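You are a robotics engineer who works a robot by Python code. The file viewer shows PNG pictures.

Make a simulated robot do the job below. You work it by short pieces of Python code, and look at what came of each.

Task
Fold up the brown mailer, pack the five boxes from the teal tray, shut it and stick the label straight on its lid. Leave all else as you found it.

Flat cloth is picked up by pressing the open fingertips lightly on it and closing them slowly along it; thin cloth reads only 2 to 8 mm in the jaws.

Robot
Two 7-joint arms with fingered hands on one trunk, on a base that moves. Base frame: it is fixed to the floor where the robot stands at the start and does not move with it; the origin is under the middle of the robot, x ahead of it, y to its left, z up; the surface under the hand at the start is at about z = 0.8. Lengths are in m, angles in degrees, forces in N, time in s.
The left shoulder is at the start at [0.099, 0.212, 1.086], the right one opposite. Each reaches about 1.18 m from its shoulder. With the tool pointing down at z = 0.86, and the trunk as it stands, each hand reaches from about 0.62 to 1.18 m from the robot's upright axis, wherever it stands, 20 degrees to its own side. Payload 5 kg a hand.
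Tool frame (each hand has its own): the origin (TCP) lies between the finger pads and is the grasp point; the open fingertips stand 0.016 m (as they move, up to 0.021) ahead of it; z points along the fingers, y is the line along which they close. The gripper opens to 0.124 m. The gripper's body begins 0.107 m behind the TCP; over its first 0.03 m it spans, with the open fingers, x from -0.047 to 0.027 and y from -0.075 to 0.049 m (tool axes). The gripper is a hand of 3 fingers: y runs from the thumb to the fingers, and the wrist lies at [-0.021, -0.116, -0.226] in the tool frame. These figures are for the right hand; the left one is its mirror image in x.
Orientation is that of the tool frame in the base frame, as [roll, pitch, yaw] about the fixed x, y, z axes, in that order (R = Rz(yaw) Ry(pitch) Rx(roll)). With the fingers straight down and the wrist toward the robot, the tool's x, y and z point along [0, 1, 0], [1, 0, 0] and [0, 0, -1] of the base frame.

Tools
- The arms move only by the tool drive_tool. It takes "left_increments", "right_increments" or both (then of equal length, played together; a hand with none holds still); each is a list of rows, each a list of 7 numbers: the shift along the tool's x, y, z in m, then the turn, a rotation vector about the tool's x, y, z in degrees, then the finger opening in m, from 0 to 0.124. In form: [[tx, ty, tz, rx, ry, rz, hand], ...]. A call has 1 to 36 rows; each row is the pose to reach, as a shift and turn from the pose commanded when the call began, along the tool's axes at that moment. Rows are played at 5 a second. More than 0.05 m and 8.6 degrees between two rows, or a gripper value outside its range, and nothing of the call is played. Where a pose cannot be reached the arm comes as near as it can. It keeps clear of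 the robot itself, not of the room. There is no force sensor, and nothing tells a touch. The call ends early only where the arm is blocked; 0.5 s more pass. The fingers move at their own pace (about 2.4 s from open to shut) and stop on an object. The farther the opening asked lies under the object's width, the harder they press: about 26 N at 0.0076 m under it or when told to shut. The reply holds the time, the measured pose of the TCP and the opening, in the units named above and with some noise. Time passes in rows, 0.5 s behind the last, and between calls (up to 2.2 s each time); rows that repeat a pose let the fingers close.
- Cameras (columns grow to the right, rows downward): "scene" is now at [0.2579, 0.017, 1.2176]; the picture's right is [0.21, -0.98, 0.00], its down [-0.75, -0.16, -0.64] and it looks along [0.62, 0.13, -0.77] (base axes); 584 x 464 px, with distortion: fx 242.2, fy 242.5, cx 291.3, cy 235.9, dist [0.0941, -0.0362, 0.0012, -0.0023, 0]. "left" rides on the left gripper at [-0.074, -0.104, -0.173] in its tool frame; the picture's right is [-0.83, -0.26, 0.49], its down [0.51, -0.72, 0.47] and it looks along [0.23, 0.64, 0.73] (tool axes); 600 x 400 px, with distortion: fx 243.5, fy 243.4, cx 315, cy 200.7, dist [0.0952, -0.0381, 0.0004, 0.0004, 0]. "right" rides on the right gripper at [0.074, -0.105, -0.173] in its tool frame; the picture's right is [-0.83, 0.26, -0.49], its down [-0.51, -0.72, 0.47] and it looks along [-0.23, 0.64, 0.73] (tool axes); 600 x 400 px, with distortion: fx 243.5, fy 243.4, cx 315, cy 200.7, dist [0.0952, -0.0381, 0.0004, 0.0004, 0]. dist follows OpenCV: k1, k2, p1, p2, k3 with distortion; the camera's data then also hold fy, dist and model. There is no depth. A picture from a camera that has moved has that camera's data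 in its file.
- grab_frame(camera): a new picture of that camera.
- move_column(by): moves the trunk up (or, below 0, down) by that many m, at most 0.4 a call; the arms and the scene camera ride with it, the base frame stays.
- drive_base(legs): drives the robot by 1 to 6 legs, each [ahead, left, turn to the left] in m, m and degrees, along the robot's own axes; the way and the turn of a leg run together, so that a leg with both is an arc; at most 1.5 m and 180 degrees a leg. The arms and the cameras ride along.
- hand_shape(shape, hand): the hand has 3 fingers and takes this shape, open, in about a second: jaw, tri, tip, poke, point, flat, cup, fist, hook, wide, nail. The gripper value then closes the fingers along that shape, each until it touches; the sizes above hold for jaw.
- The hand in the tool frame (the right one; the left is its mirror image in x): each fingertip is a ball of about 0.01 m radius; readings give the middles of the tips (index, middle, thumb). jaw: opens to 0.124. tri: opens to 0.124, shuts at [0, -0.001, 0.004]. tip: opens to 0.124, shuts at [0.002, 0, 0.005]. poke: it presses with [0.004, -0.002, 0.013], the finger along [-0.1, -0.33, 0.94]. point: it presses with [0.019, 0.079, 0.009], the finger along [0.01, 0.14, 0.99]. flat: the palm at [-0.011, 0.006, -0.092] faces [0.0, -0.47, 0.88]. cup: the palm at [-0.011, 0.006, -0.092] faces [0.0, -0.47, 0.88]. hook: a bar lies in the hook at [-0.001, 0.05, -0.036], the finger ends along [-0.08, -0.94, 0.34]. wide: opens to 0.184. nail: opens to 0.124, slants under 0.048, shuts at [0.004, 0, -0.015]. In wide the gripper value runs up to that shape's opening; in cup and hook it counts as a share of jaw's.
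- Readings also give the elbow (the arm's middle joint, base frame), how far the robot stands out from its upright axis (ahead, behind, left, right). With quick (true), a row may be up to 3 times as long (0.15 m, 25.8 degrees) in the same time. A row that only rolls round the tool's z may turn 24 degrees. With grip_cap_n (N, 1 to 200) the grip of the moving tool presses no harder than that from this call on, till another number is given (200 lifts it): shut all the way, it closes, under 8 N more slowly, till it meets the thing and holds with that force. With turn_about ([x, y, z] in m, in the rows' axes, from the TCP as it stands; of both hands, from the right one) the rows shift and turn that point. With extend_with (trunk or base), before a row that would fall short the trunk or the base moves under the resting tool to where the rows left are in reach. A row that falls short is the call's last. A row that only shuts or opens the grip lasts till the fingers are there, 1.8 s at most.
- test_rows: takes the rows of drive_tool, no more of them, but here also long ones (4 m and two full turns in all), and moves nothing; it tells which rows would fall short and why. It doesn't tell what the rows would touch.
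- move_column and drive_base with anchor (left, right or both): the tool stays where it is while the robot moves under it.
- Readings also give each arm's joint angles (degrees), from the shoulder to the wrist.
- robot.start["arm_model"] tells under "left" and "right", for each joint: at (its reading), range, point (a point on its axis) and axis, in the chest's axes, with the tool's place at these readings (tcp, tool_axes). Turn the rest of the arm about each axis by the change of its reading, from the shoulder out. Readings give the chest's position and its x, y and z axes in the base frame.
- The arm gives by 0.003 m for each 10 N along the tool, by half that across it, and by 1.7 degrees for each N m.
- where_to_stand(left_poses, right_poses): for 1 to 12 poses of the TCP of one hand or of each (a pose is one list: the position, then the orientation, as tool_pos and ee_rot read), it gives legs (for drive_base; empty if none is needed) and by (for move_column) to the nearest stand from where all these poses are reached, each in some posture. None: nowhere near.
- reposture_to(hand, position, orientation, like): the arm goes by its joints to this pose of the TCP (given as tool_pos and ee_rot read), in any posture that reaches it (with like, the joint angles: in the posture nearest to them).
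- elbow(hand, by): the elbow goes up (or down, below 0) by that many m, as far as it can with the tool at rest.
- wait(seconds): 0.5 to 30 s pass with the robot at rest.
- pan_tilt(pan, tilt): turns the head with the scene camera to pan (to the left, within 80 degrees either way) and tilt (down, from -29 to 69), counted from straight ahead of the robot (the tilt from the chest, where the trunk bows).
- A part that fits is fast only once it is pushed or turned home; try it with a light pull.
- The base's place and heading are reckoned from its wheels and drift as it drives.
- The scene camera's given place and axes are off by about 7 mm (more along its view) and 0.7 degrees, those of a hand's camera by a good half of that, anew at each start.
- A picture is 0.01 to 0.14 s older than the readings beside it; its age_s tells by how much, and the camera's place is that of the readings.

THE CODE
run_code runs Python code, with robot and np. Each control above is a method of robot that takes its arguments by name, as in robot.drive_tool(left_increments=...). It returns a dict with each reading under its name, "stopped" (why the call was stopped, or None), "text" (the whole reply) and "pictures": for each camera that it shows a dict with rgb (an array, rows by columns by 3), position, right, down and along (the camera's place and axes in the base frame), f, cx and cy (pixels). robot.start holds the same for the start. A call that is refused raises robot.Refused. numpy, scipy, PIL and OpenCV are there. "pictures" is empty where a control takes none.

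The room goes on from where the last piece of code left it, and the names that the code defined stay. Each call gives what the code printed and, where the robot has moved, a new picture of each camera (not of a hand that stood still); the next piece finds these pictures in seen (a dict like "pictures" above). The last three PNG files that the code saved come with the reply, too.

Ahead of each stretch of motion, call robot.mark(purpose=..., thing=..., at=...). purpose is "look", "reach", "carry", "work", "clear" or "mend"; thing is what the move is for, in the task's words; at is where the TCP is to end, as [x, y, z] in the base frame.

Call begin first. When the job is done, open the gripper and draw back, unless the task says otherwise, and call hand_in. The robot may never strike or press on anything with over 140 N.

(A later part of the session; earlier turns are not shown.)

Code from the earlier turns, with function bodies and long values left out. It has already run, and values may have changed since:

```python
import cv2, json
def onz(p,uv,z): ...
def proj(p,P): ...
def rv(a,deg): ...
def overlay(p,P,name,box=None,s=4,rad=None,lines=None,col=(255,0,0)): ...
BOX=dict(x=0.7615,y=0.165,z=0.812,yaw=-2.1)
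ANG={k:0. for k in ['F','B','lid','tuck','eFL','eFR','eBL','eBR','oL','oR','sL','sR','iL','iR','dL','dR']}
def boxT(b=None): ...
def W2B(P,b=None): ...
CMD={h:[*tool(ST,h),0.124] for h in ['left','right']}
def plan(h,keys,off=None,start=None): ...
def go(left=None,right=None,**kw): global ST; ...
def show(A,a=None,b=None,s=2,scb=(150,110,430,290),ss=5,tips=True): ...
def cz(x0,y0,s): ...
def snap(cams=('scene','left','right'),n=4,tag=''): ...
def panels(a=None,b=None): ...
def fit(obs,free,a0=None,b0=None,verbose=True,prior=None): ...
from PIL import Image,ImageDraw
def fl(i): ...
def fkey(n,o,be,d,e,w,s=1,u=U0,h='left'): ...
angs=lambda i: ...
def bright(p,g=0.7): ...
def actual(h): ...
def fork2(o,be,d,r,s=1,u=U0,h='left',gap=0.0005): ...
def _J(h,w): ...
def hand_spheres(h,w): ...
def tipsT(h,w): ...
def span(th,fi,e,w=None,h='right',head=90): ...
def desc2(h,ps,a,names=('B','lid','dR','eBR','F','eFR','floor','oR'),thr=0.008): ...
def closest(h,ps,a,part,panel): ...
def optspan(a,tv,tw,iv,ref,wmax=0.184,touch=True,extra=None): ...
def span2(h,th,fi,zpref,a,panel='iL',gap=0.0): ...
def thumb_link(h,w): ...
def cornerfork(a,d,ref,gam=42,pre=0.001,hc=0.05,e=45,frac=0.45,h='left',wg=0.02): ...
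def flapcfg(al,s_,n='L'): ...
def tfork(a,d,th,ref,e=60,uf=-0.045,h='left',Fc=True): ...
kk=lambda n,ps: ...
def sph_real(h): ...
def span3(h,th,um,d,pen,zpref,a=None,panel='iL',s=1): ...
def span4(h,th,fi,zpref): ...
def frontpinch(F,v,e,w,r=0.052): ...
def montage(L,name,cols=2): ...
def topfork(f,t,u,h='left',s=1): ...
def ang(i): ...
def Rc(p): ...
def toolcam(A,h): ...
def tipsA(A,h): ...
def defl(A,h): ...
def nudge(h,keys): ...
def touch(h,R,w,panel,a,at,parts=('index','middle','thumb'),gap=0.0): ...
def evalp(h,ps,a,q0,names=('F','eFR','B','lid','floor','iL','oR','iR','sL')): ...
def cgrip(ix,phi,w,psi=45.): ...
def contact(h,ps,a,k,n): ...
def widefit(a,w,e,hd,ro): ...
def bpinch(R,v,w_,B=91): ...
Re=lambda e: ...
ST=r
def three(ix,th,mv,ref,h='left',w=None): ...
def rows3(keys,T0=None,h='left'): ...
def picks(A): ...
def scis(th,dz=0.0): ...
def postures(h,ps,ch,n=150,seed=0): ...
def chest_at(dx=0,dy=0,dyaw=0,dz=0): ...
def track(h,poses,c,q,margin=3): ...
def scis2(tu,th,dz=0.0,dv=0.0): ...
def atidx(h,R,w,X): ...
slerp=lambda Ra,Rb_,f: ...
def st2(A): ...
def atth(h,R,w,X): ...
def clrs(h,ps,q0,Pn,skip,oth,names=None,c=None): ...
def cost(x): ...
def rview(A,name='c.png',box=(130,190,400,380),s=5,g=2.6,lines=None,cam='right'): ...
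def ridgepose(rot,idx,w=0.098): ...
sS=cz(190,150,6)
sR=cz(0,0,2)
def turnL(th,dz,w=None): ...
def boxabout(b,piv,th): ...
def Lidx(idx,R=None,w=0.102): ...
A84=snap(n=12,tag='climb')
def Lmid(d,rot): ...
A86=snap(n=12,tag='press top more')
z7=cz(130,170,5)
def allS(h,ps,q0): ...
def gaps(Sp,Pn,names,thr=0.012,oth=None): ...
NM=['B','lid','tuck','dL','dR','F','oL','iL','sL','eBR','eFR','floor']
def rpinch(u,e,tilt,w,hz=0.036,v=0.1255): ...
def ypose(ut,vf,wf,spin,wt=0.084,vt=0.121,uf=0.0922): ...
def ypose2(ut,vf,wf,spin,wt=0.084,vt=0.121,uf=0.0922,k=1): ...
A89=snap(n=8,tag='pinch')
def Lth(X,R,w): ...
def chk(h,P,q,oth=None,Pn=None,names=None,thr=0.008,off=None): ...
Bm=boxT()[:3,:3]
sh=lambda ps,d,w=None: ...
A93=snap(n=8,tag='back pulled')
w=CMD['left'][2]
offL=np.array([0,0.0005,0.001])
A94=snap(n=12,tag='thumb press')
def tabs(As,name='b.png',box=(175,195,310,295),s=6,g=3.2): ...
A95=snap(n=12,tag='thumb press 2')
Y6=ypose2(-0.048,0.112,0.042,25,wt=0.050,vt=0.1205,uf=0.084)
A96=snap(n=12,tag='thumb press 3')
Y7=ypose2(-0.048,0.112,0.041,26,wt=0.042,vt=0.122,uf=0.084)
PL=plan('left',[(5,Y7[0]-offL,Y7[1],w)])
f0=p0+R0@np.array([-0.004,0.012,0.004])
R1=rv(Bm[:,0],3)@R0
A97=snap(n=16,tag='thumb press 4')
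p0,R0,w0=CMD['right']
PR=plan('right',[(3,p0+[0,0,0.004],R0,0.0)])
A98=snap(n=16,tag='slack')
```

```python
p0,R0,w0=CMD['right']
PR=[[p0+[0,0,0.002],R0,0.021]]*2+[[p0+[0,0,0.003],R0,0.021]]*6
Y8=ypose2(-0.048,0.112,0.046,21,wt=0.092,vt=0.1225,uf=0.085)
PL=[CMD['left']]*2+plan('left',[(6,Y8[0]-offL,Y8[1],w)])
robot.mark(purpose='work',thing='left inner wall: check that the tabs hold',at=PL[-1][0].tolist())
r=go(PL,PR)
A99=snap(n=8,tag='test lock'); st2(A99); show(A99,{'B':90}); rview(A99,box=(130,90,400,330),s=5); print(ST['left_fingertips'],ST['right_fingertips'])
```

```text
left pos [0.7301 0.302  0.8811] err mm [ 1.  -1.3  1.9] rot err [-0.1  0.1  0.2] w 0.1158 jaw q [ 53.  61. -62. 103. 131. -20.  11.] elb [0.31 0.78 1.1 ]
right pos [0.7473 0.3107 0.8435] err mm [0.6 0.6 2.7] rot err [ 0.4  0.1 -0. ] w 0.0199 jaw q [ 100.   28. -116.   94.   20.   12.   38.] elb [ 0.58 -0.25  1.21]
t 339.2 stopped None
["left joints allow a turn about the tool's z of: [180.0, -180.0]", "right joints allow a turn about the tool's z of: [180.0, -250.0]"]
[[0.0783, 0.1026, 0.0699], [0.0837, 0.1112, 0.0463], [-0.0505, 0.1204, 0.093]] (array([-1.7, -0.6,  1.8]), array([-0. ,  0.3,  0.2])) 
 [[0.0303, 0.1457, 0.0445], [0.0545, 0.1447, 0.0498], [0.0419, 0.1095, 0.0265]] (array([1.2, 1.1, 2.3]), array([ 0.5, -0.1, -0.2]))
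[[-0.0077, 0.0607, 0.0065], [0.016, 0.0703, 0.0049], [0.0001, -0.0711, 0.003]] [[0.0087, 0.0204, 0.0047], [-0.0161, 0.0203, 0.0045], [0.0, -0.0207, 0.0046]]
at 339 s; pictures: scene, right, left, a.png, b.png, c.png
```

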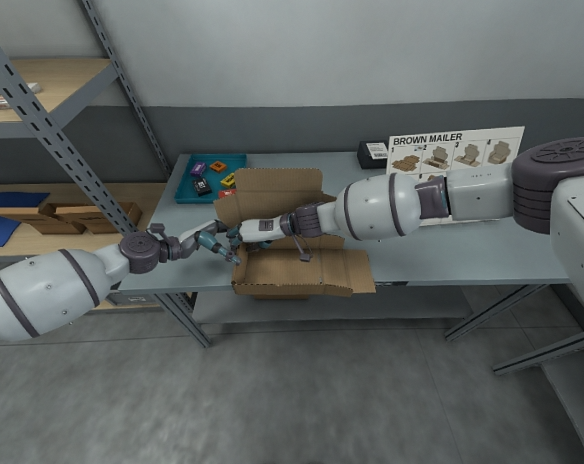

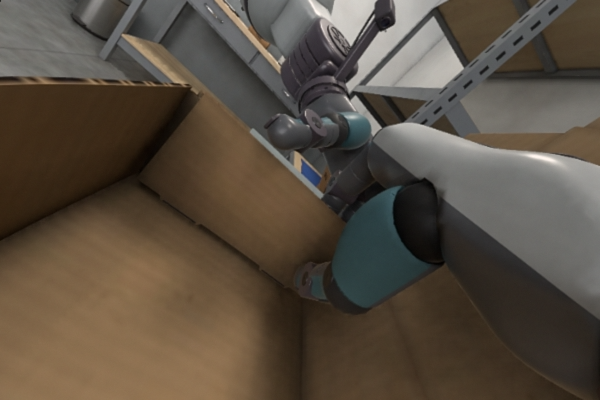

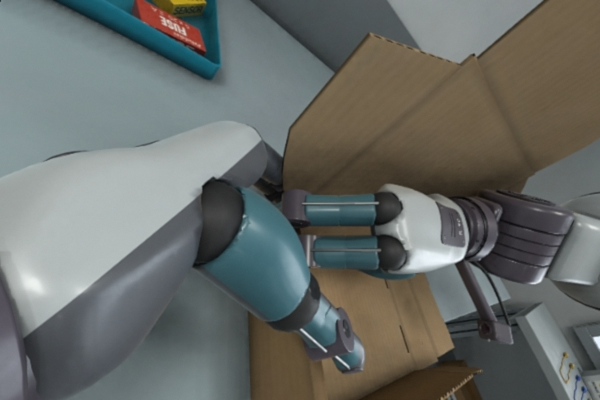

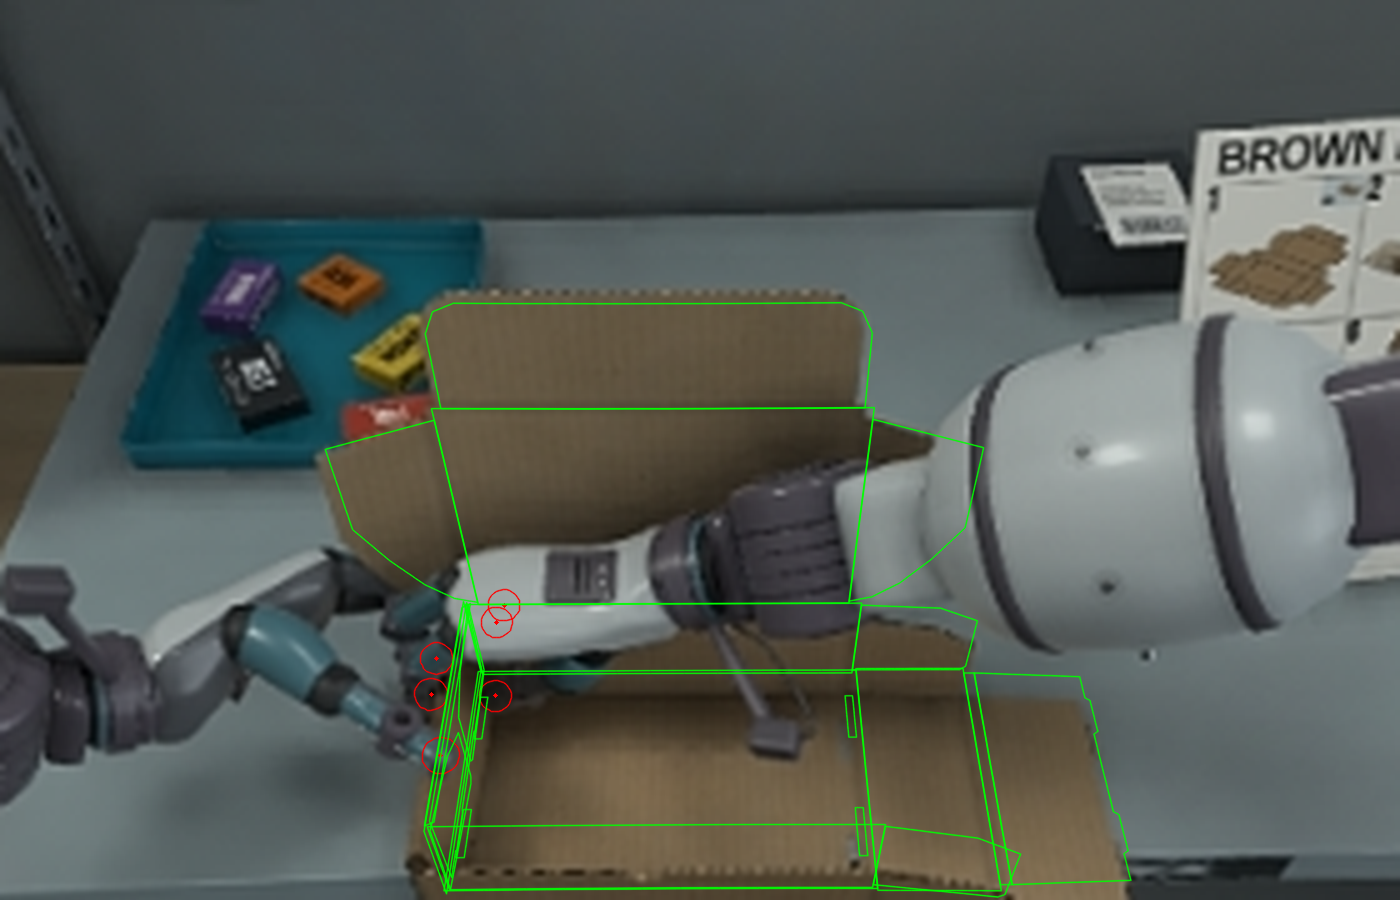

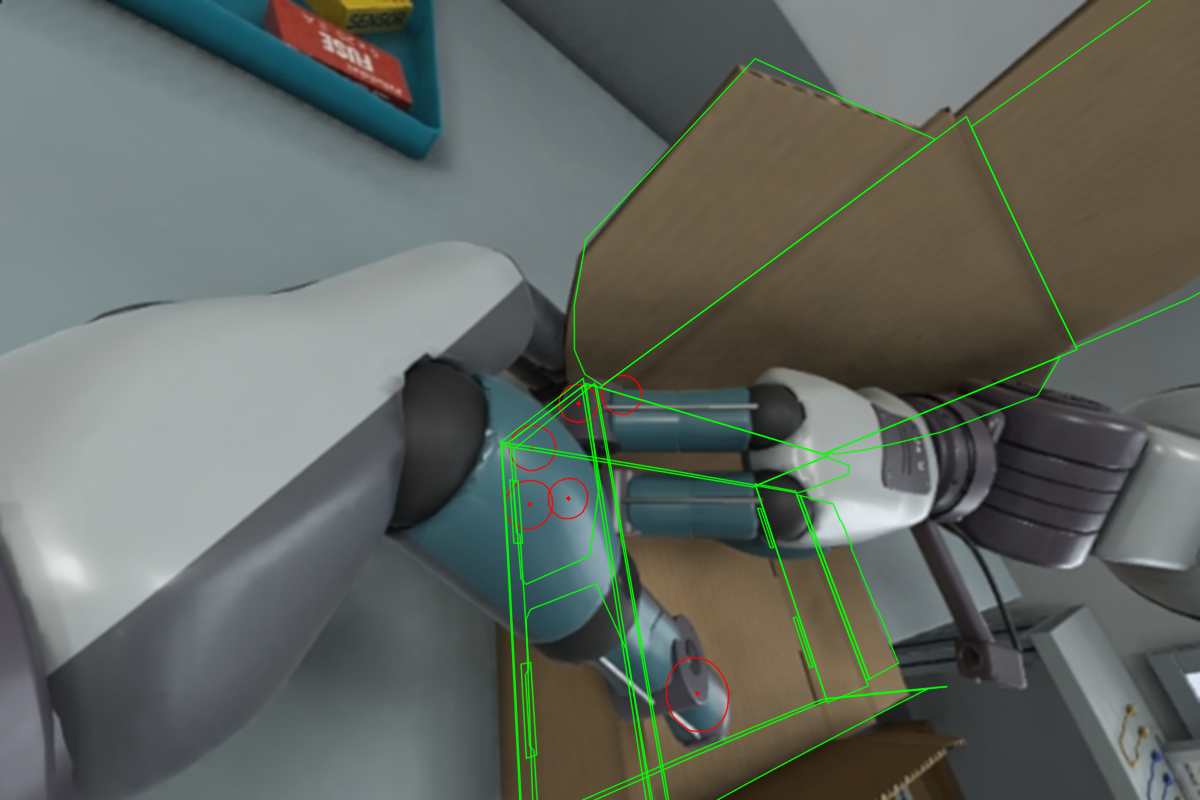

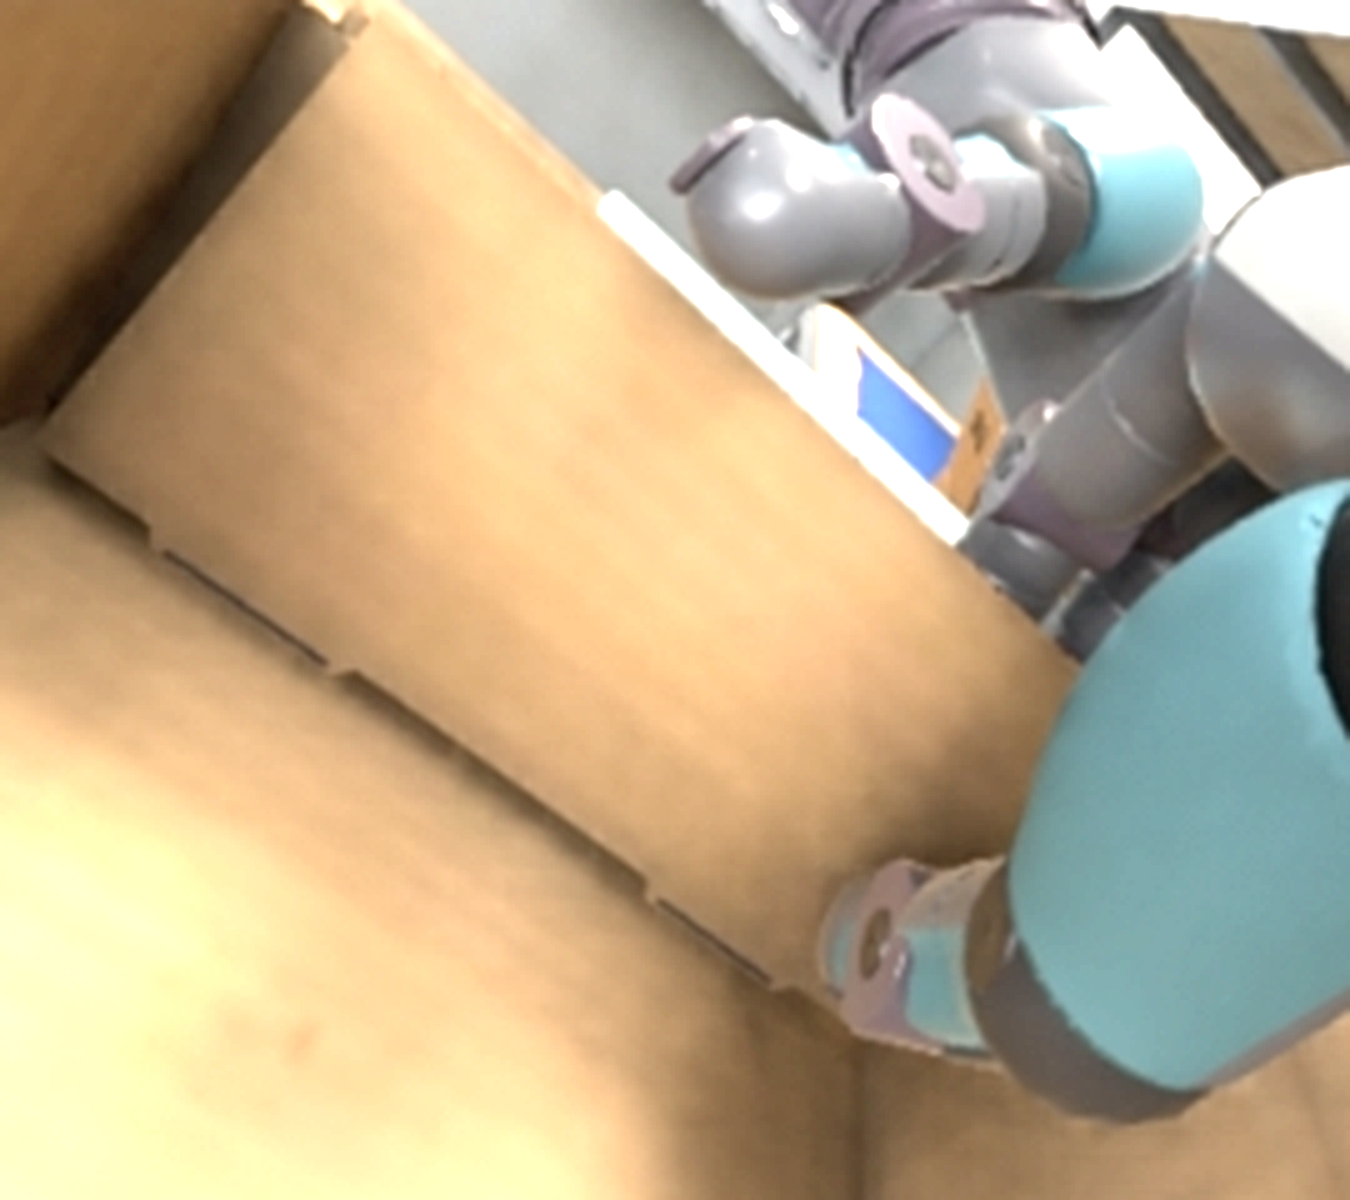

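```python
from scipy.ndimage import map_coordinates
import matplotlib; matplotlib.use('Agg'); import matplotlib.pyplot as plt
def slotview(A,c1,c2,bb):
    """rectify on the plane v=0.120 of a box frame fixed by the slot's two near corners"""
    p=A['right']; X1=onz(p,c1,0.8027); X2=onz(p,c2,0.8027); X1=np.ravel(X1); X2=np.ravel(X2)
    eu=(X2-X1); L=np.linalg.norm(eu); eu/=L; ez=np.array([0,0,1.]); ev=np.cross(ez,eu)
    C=np.array(p['position'])-X1; el=np.degrees(np.arctan2(C@ez,-(C@ev)))
    us=np.arange(-0.012,0.06,0.0001); ws=np.arange(0.012,-0.006,-0.0001)
    G=X1+us[None,:,None]*eu+ws[:,None,None]*ez; uv=proj(p,G.reshape(-1,3))
    im=np.stack([map_coordinates(p['rgb'][...,k].astype(float),[uv[:,1],uv[:,0]],order=3) for k in range(3)],-1).reshape(len(ws),len(us),3)
    return im,us,ws,el,L
z9=cz(130,90,5); z7=cz(130,170,5)
V=[(A84,z7(288,743),z7(560,748)),(A86,z7(288,743),z7(560,747)),(A89,z9(261,587),z9(452,718)),(A93,z9(264,583),z9(455,714)),(A94,z9(262,577),z9(451,710)),(A95,z9(262,577),z9(454,712)),(A96,z9(255,582),z9(450,717)),(A97,z9(250,587),z9(448,724)),(A98,z9(248,587),z9(445,725))]
rows=[]; fig,ax=plt.subplots(len(V),1,figsize=(9,16))
for k,(A,c1,c2) in enumerate(V):
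    im,us,ws,el,L=slotview(A,c1,c2,None); g=im.mean(-1); g/=g[-30:].mean(); print(A['tag'],round(el,1),round(L,4))
    rows.append(np.clip(im/im[-30:].mean()*170,0,255).astype(np.uint8))
    ax[k].plot(ws*1e3,g[:,(us>0.008)&(us<0.026)].mean(1),'k',label='tab'); ax[k].plot(ws*1e3,g[:,(us>0.040)&(us<0.058)].mean(1),'r'); ax[k].plot(ws*1e3,g[:,(us>0.0005)&(us<0.002)].mean(1),'b'); ax[k].grid(); ax[k].set_title(A['tag']+' el %.0f'%el,fontsize=8); ax[k].set_xticks(range(-6,13))
plt.tight_layout(); plt.savefig('a.png',dpi=80); Image.fromarray(np.concatenate(rows)).save('b.png')
```

```text
Traceback (most recent call last):
  File "code279", line 3, in <module>
    import matplotlib; matplotlib.use('Agg'); import matplotlib.pyplot as plt
    ^^^^^^^^^^^^^^^^^
ModuleNotFoundError: No module named 'matplotlib'
at 339 s; pictures: none, as the robot has not moved
```

```python
from scipy.ndimage import map_coordinates
def slotview(A,c1,c2):
    p=A['right']; X1=np.ravel(onz(p,c1,0.8027)); X2=np.ravel(onz(p,c2,0.8027))
    eu=(X2-X1); L=np.linalg.norm(eu); eu/=L; ez=np.array([0,0,1.]); ev=np.cross(ez,eu)
    C=np.array(p['position'])-X1; el=np.degrees(np.arctan2(C@ez,-(C@ev)))
    us=np.arange(-0.012,0.06,0.00006); ws=np.arange(0.0078,-0.003,-0.00006)
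    G=X1+us[None,:,None]*eu+ws[:,None,None]*ez; uv=proj(p,G.reshape(-1,3))
    im=np.stack([map_coordinates(p['rgb'][...,k].astype(float),[uv[:,1],uv[:,0]],order=3) for k in range(3)],-1).reshape(len(ws),len(us),3)
    return im,us,ws,el,L
z9=cz(130,90,5); z7=cz(130,170,5)
V=[(A84,z7(288,743),z7(560,748)),(A86,z7(288,743),z7(560,747)),(A89,z9(261,587),z9(452,718)),(A93,z9(264,583),z9(455,714)),(A94,z9(262,577),z9(451,710)),(A95,z9(262,577),z9(454,712)),(A96,z9(255,582),z9(450,717)),(A97,z9(250,587),z9(448,724)),(A98,z9(248,587),z9(445,725))]
rows=[]
for k,(A,c1,c2) in enumerate(V):
    im,us,ws,el,L=slotview(A,c1,c2); g=im.mean(-1); g/=g[-15:].mean()
    o=np.clip(im/im[-15:].mean()*150,0,255).astype(np.uint8).copy()
    for wv in range(-2,8): cv2.line(o,(0,int((0.0078-wv*1e-3)/6e-5)),(25 if wv else 60,int((0.0078-wv*1e-3)/6e-5)),(0,255,0),1)
    cv2.putText(o,'%s el %.0f'%(A['tag'],el),(70,20),0,0.6,(255,255,255),1); rows.append(o)
    print(A['tag'],round(el,1),round(L,4),(g[::8,(us>0.008)&(us<0.026)].mean(1)*100).round().astype(int).tolist())
print((ws[::8]*1e3).round(1).tolist())
Image.fromarray(np.concatenate(rows)).save('b.png')
```

```text
climb 40.2 0.0335 [76, 74, 73, 72, 71, 70, 70, 70, 66, 51, 33, 34, 50, 54, 45, 37, 51, 76, 94, 102, 102, 103, 106]
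press top more 40.1 0.0336 [78, 76, 74, 73, 72, 71, 70, 69, 69, 65, 47, 32, 36, 43, 40, 36, 52, 78, 95, 101, 102, 103, 106]
pinch 42.8 0.0335 [80, 80, 79, 78, 78, 77, 77, 78, 77, 70, 57, 45, 43, 46, 44, 39, 43, 60, 81, 96, 102, 102, 102]
back pulled 42.8 0.0335 [75, 74, 73, 72, 71, 71, 70, 70, 68, 60, 47, 39, 39, 40, 36, 33, 41, 62, 85, 100, 104, 105, 104]
thumb press 42.6 0.0335 [75, 74, 73, 73, 72, 72, 71, 71, 68, 58, 45, 39, 40, 41, 38, 39, 51, 72, 91, 101, 103, 103, 103]
thumb press 2 42.6 0.034 [78, 76, 75, 75, 74, 73, 73, 72, 72, 72, 70, 62, 49, 39, 37, 39, 43, 56, 77, 95, 103, 105, 104]
thumb press 3 39.5 0.0341 [76, 75, 74, 73, 72, 71, 70, 69, 69, 70, 69, 64, 51, 38, 33, 36, 44, 59, 81, 97, 103, 103, 104]
thumb press 4 37.2 0.0338 [77, 76, 75, 74, 73, 73, 73, 73, 72, 72, 70, 62, 47, 35, 36, 42, 54, 74, 93, 101, 102, 102, 103]
slack 36.6 0.034 [78, 77, 75, 74, 74, 73, 72, 72, 71, 71, 70, 67, 57, 41, 33, 37, 47, 64, 85, 100, 103, 103, 103]
[7.8, 7.3, 6.8, 6.4, 5.9, 5.4, 4.9, 4.4, 4.0, 3.5, 3.0, 2.5, 2.0, 1.6, 1.1, 0.6, 0.1, -0.4, -0.8, -1.3, -1.8, -2.3, -2.8]
at 339 s; pictures: b.png
```

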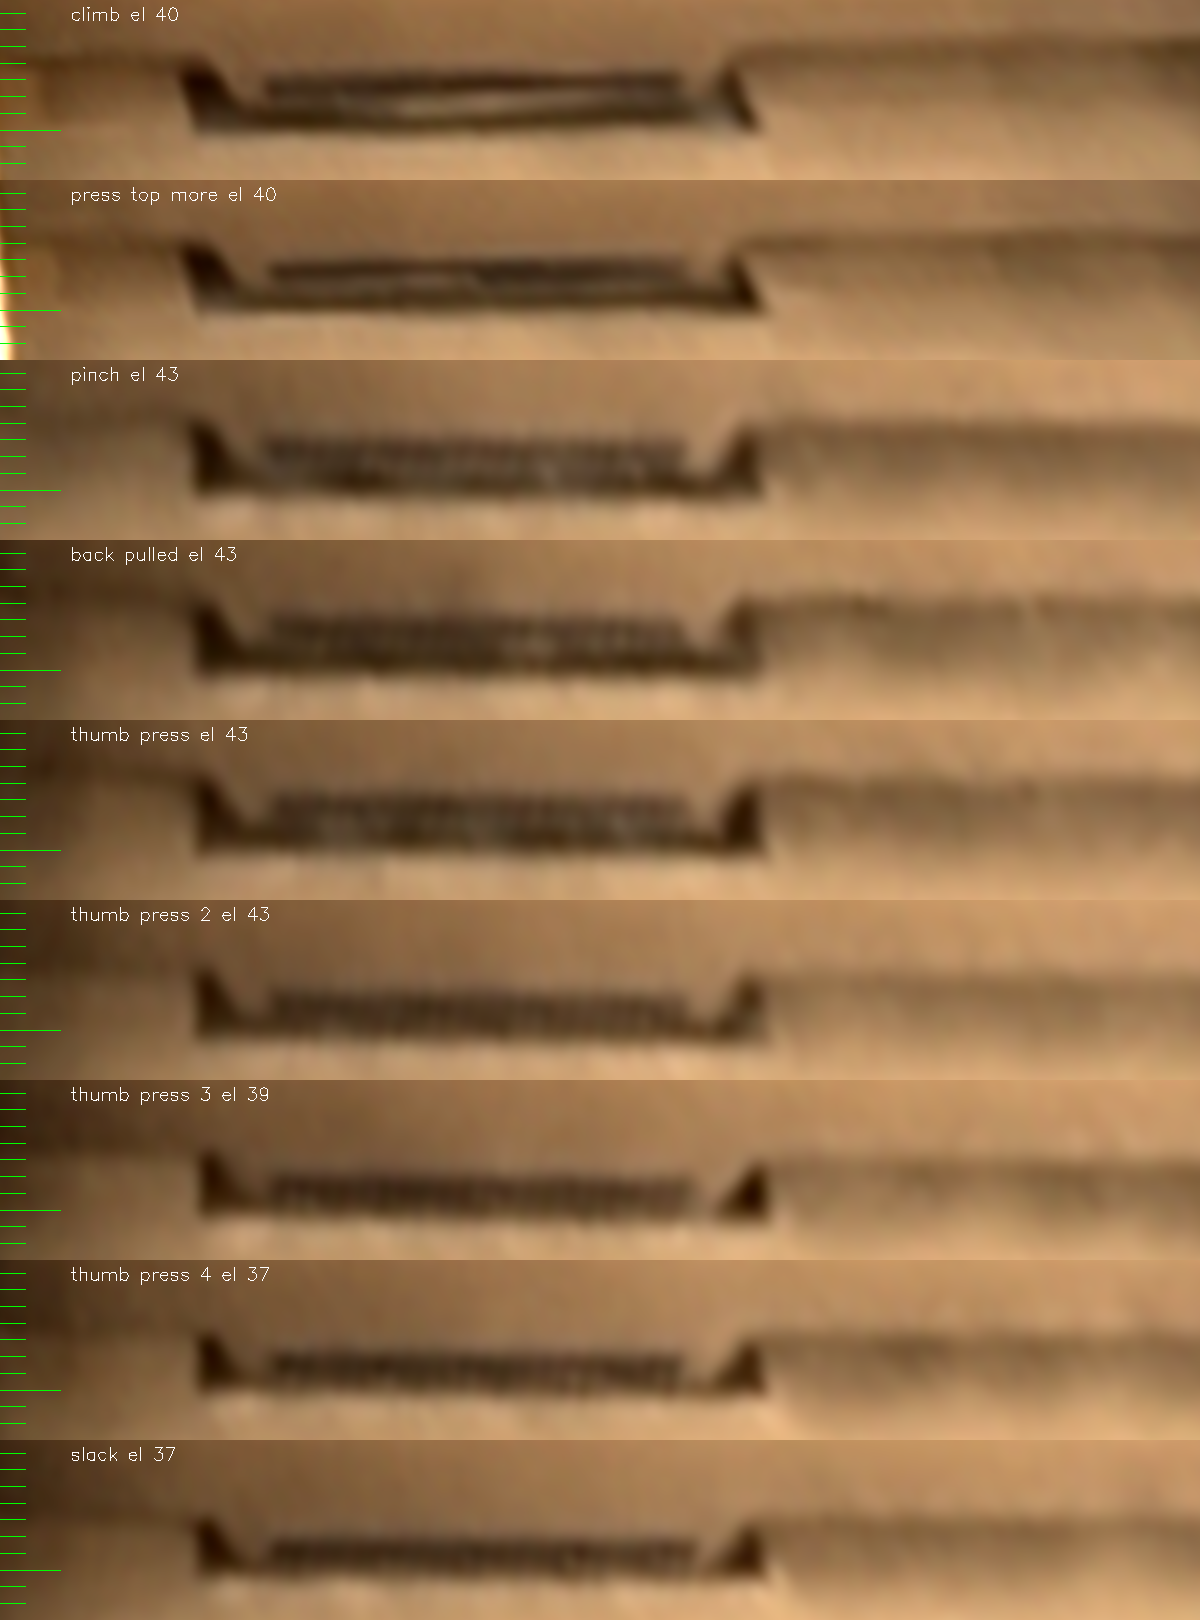

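```python
overlay(A99['scene'],None,'a.png',(190,150,400,340),6)
overlay(bright(A99['left']),None,'b.png',(200,0,600,400),3)
overlay(bright(A99['right']),None,'c.png',None,2)
```

```text
at 339 s; pictures: a.png, b.png, c.png
```

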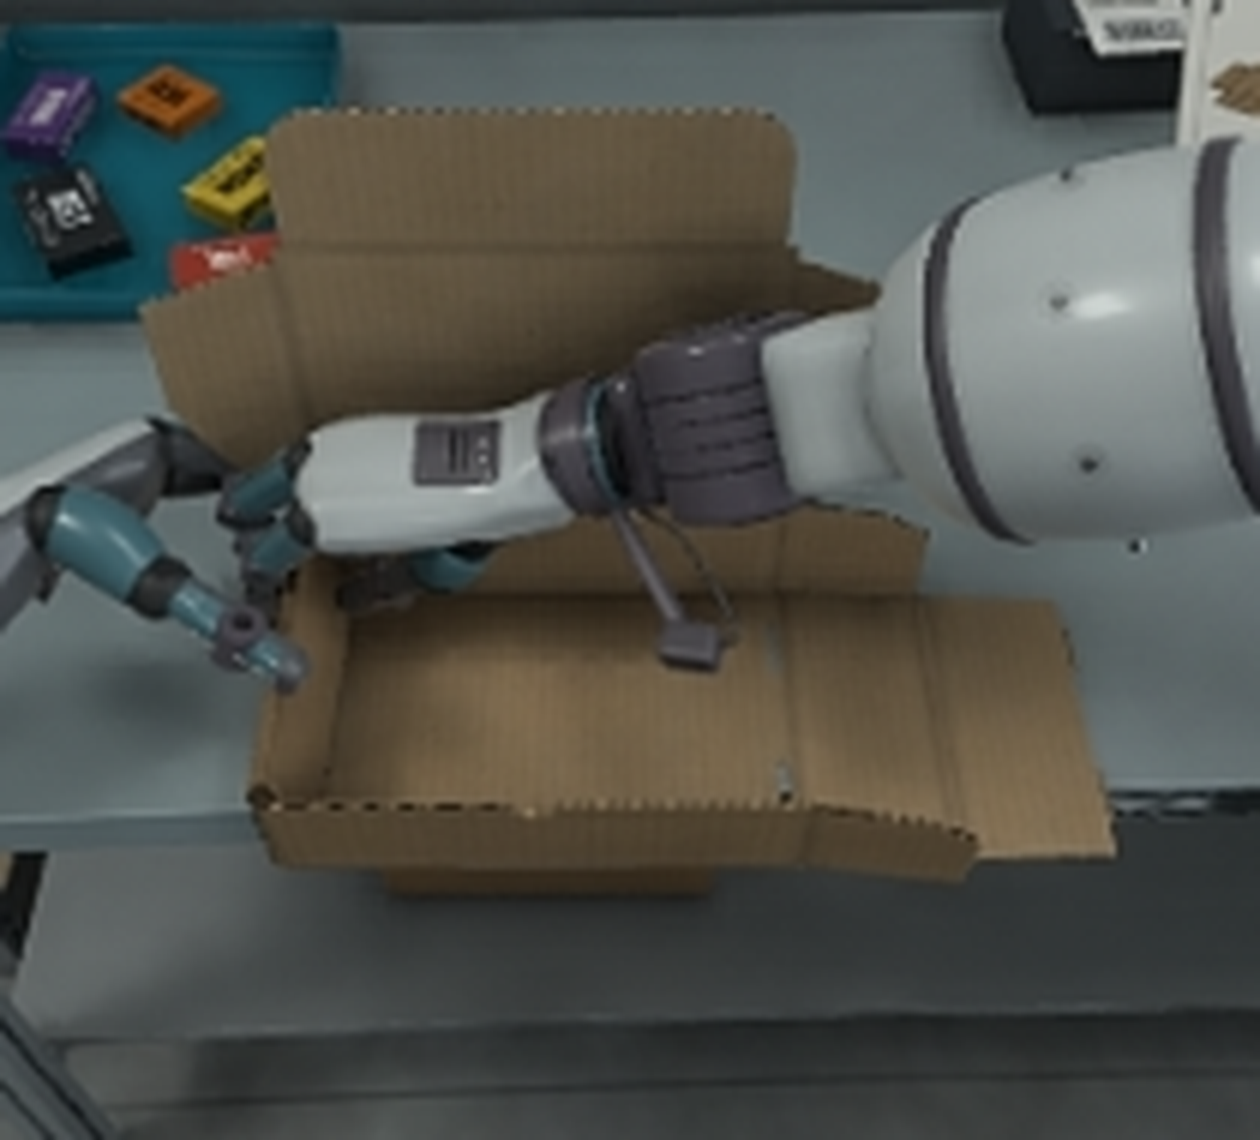

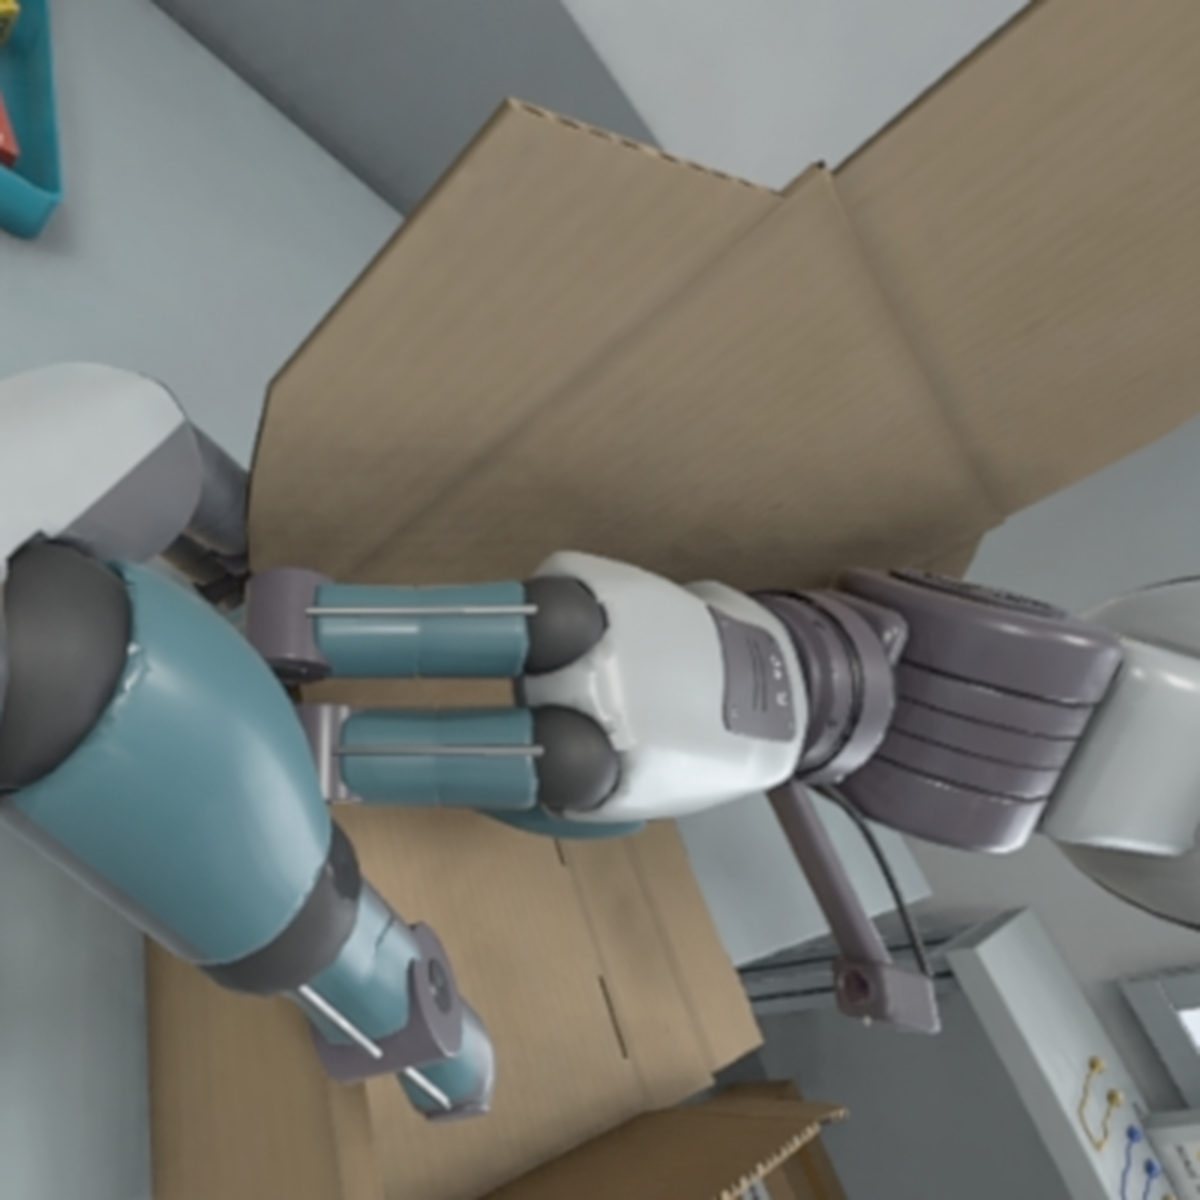

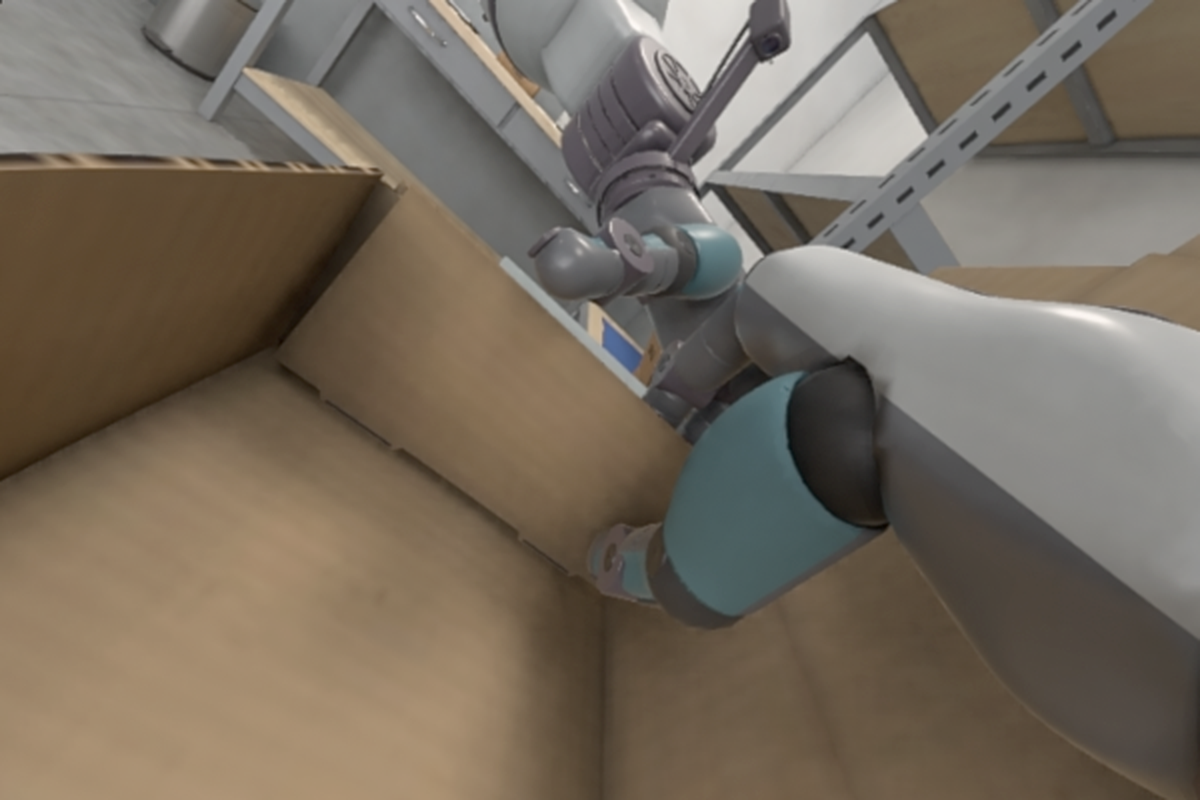

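```python
S_=A99['scene']; L_=A99['left']; R_=A99['right']; l2=cz(200,0,3)
obs=[(S_,'lid',(0.315,0.113),sS(277,250)),(S_,'lid',(0.315,-0.113),sS(793,246)),(S_,'dL',(0.286,0.181),sS(139,307)),
 (S_,'iR',(-0.0757,-0.2793),sS(1117,855)),(S_,'iR',(0.0757,-0.2793),sS(1056,602)),(S_,'F',(-0.1548,0.1262),sS(258,804)),(S_,'floor',(0.0804,-0.1262),sS(778,596)),(S_,'floor',(-0.043,-0.1225),sS(783,778)),
 (L_,'lid',(0.315,0.118),l2(825,170)),(L_,'lid',(0.315,-0.118),l2(1005,520)),(L_,'dL',(0.286,0.181),l2(512,105)),(L_,'dL',(0.223,0.181),l2(274,387)),
 (L_,'floor',(-0.06,-0.1225),l2(625,1058)),(L_,'floor',(-0.0265,-0.1225),l2(601,977)),(L_,'oL',((-0.05,0.129,-0.0027),(0.05,0.129,-0.0027)),l2(150,1100)),(L_,'oL',((-0.05,0.202,-0.0027),(0.05,0.202,-0.0027)),l2(338,1150)),(L_,'sL',((-0.05,0.209,-0.0027),(0.05,0.209,-0.0027)),l2(372,1150)),
 (R_,'iL',(-0.079,0.209,-0.0027),sR(405,190)),(R_,'F',(-0.1548,0.1262,-0.0014),sR(381,173)),(R_,'iL',(-0.0757,0.2793,-0.0027),sR(277,358)),(R_,'iL',(-0.029,0.2793,-0.0027),sR(402,448)),(R_,'iL',(0.029,0.2793,-0.0027),sR(518,533)),(R_,'floor',((-0.0804,0.1),(-0.0804,0)),sR(5,477)),(R_,'floor',((0.0804,0.1),(0.0804,0)),sR(604,790))]
a,b=fit(obs,['x','y','z','yaw','B','F','sL','iL','oL'],b0=dict(x=0.689,y=0.188,z=0.8027,yaw=0),prior=0.05)
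show(A99,a,b)
print(W2B(tipsA(A99,'left'),b).round(4),W2B(tipsA(A99,'right'),b).round(4))
```

```text
{'x': (np.float64(0.6886), np.float64(0.6)), 'y': (np.float64(0.1891), np.float64(0.7)), 'z': (np.float64(0.8011), np.float64(0.3)), 'yaw': (np.float64(-0.8609), np.float64(0.3)), 'B': (np.float64(85.0), np.float64(0.3)), 'F': (np.float64(85.6), np.float64(1.3)), 'sL': (np.float64(57.8), np.float64(6.5)), 'iL': (np.float64(116.0), np.float64(5.8)), 'oL': (np.float64(89.1), np.float64(1.0))}
res [1.4 1.2 1.5 0.7 0.6 0.7 0.4 2.8 0.6 2.  4.9 3.4 2.3 1.9 0.8 0.5 0.8 0.6 3.6 1.1 2.8 1.3 1.3 3.3]
[[ 0.0966  0.1005  0.0715]
 [ 0.1018  0.1091  0.0479]
 [-0.0324  0.1171  0.0946]] [[0.0481 0.1431 0.0461]
 [0.0723 0.1424 0.0514]
 [0.06   0.1071 0.0281]]
at 339 s; pictures: a.png, b.png, c.png
```

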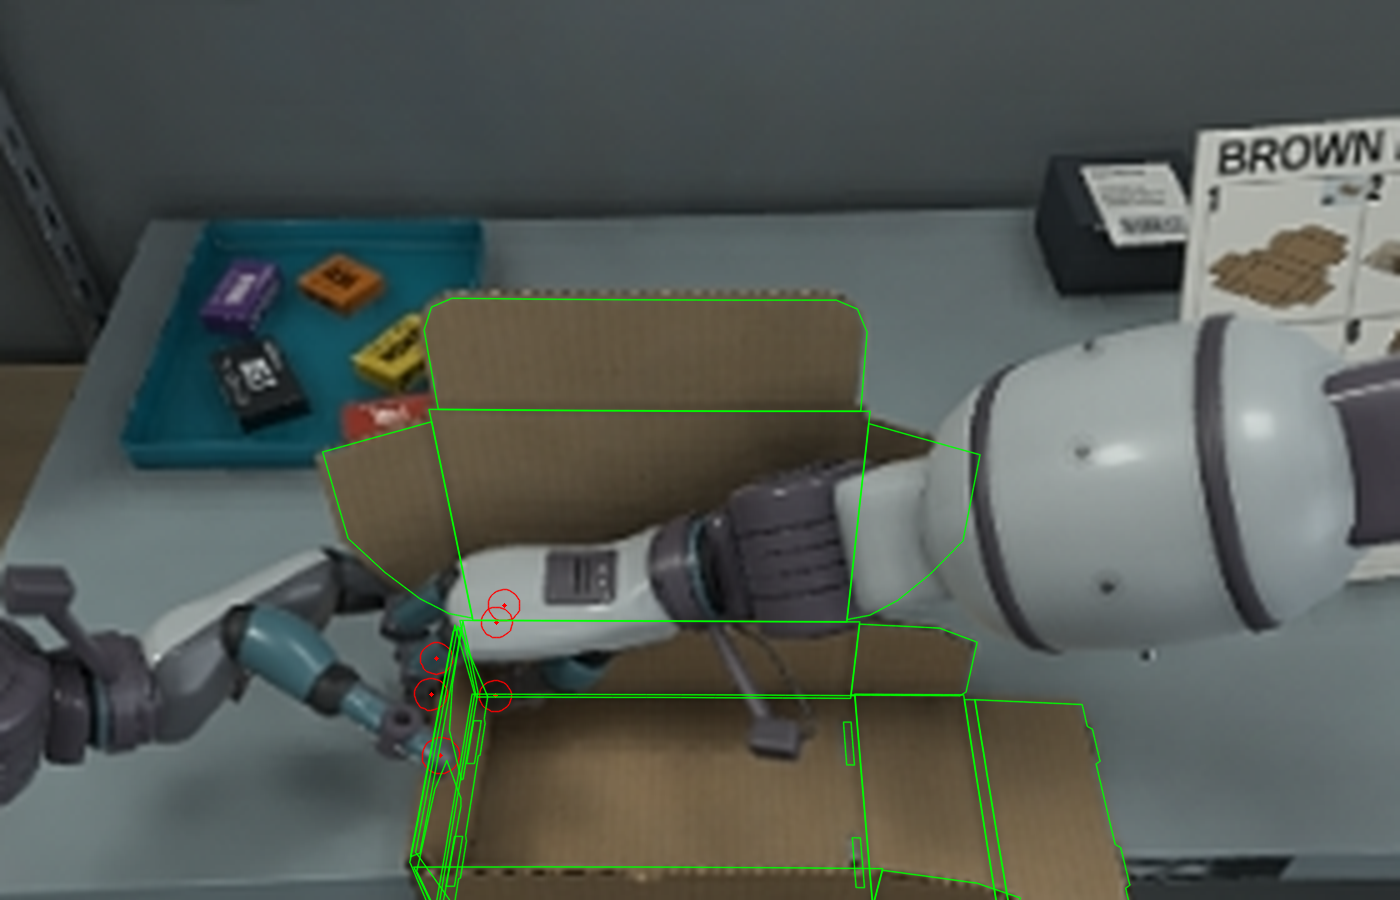

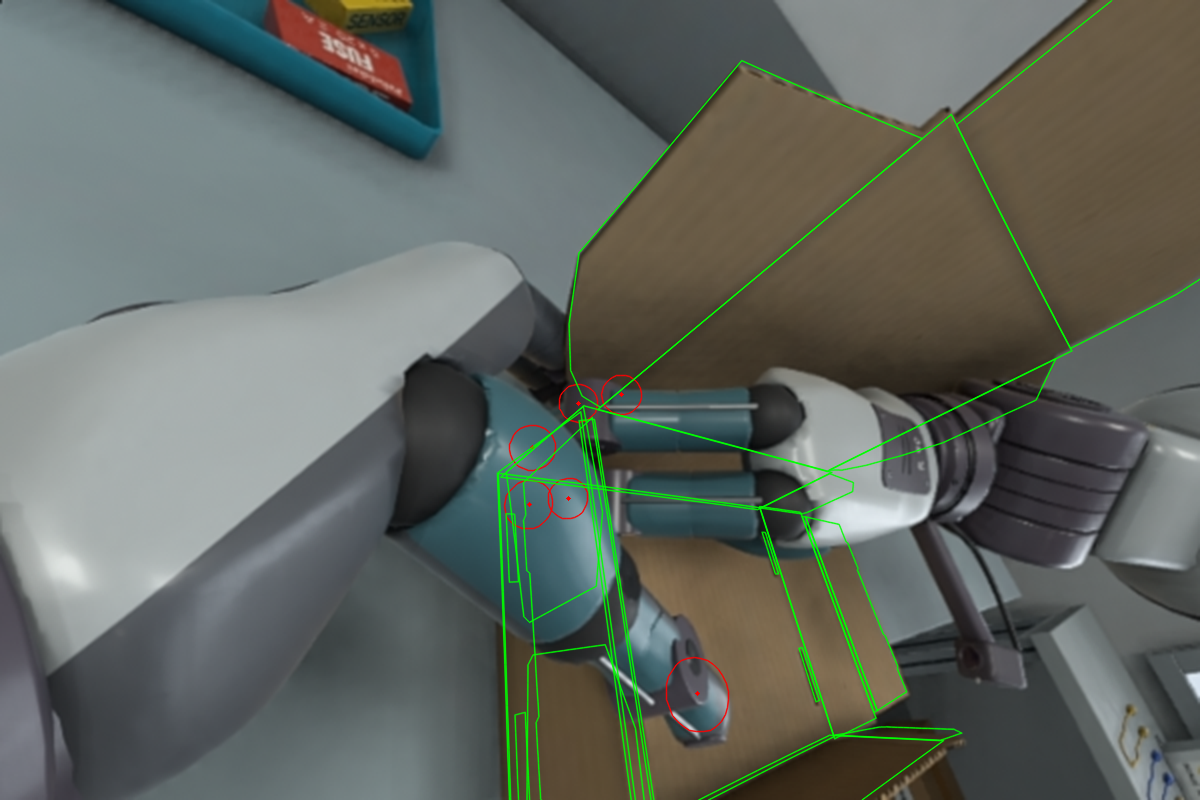

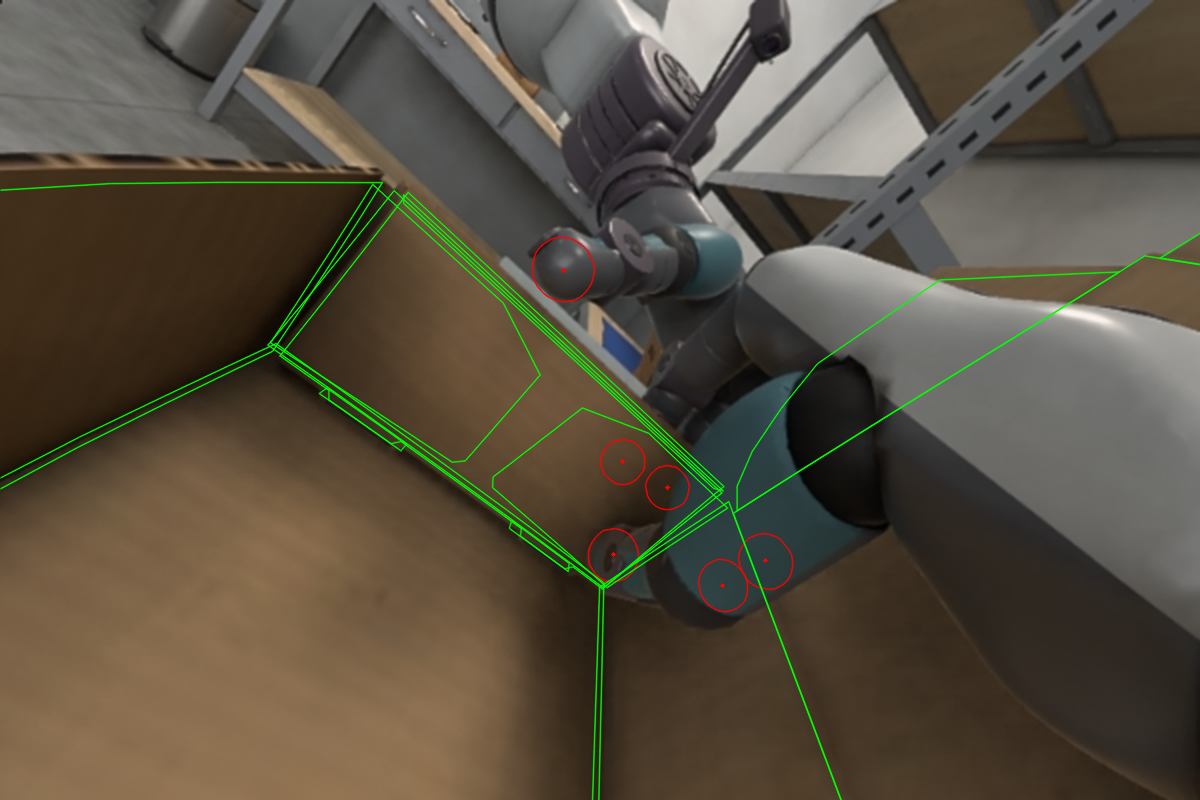

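```python
BOX.update(x=0.6888,y=0.1885,z=0.8027,yaw=-0.5); Bm=boxT()[:3,:3]; ANG.update(B=85,F=84.5,oL=89,sL=62,iL=112)
offL=np.array([0,-0.0005,0.001]); offR=np.array([0.001,0.0005,0.002])
w=CMD['left'][2]
Y9=ypose2(-0.034,0.111,0.046,21,wt=0.077,vt=0.1225,uf=0.1005); print(Y9[2],w)
PL=plan('left',[(3,Y9[0]-offL,Y9[1],w)])
RO=rpinch(0.043,65,13,0.021,v=0.1245)
PR=[CMD['right']]*2+plan('right',[(6,RO[0]-offR,RO[1],0.021)])
SRn,_,_=allS('right',RO,np.array(ST['right_joint angles'])); SLn,_,_=allS('left',ypose2(-0.034,0.111,0.046,21,wt=0.083,vt=0.1225,uf=0.1005),np.array(ST['left_joint angles']))
print(gaps(SRn,panels({'B':90}),NM,oth=SLn))
robot.mark(purpose='mend',thing='left double wall of the mailer',at=PR[-1][0].tolist())
r=go(PL,PR)
p0,R0,w0=CMD['right']
r=go(None,[[p0,R0,0.0]],grip_cap_n=16)
A100=snap(n=8,tag='repinch'); st2(A100); show(A100); rview(A100,box=(130,90,400,330),s=5)
```

```text
0.1179941748733773 0.12068272886382145
{'in-oL': 2, 'in-iL': 9, 'in-sL': 3, 'mi-oL': 2, 'mi-iL': 11, 'mi-sL': 9, 'th-iL': 1, 'pa-lid': 8, 'wr-lid': -15, 'wr-tuck': -13, 'in*th': 12}
left pos [0.7238 0.3064 0.8771] err mm [-0.6  0.3  5.2] rot err [-0.2  1.3  0.3] w 0.117 jaw q [ 48.  60. -58. 103. 135. -20.   1.] elb [0.3  0.77 1.09]
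right pos [0.7322 0.3107 0.8431] err mm [1.1 0.3 2.9] rot err [ 0.4  0.3 -0.2] w 0.0196 jaw q [ 102.   27. -120.   97.   20.    8.   40.] elb [ 0.59 -0.24  1.23]
t 342.1 stopped None
["left joints allow a turn about the tool's z of: [170.0, -190.0]", "right joints allow a turn about the tool's z of: [180.0, -260.0]"]
left pos [0.7243 0.3046 0.8769] err mm [-0.1 -1.5  5. ] rot err [-0.2  1.4  0.5] w 0.1154 jaw q [ 49.  60. -58. 103. 135. -20.   1.] elb [0.29 0.77 1.09]
right pos [0.7306 0.3109 0.8435] err mm [-0.5  0.5  3.3] rot err [ 0.3  0.3 -0.2] w 0.0154 jaw q [ 102.   27. -120.   97.   20.    8.   40.] elb [ 0.59 -0.24  1.24]
t 343.2 stopped None
["right joints allow a turn about the tool's z of: [180.0, -260.0]"]
[[0.1017, 0.1037, 0.0719], [0.0996, 0.1105, 0.0476], [-0.0378, 0.1223, 0.0829]] (array([-2.2, -1.5,  4.3]), array([-0.3,  1.3,  0.5])) 
 [[0.0324, 0.1379, 0.0405], [0.0556, 0.138, 0.0461], [0.041, 0.1122, 0.0336]] (array([-0.6,  0.8,  1.9]), array([ 0.3,  0.3, -0.2]))
at 343 s; pictures: scene, right, left, a.png, b.png, c.png
```

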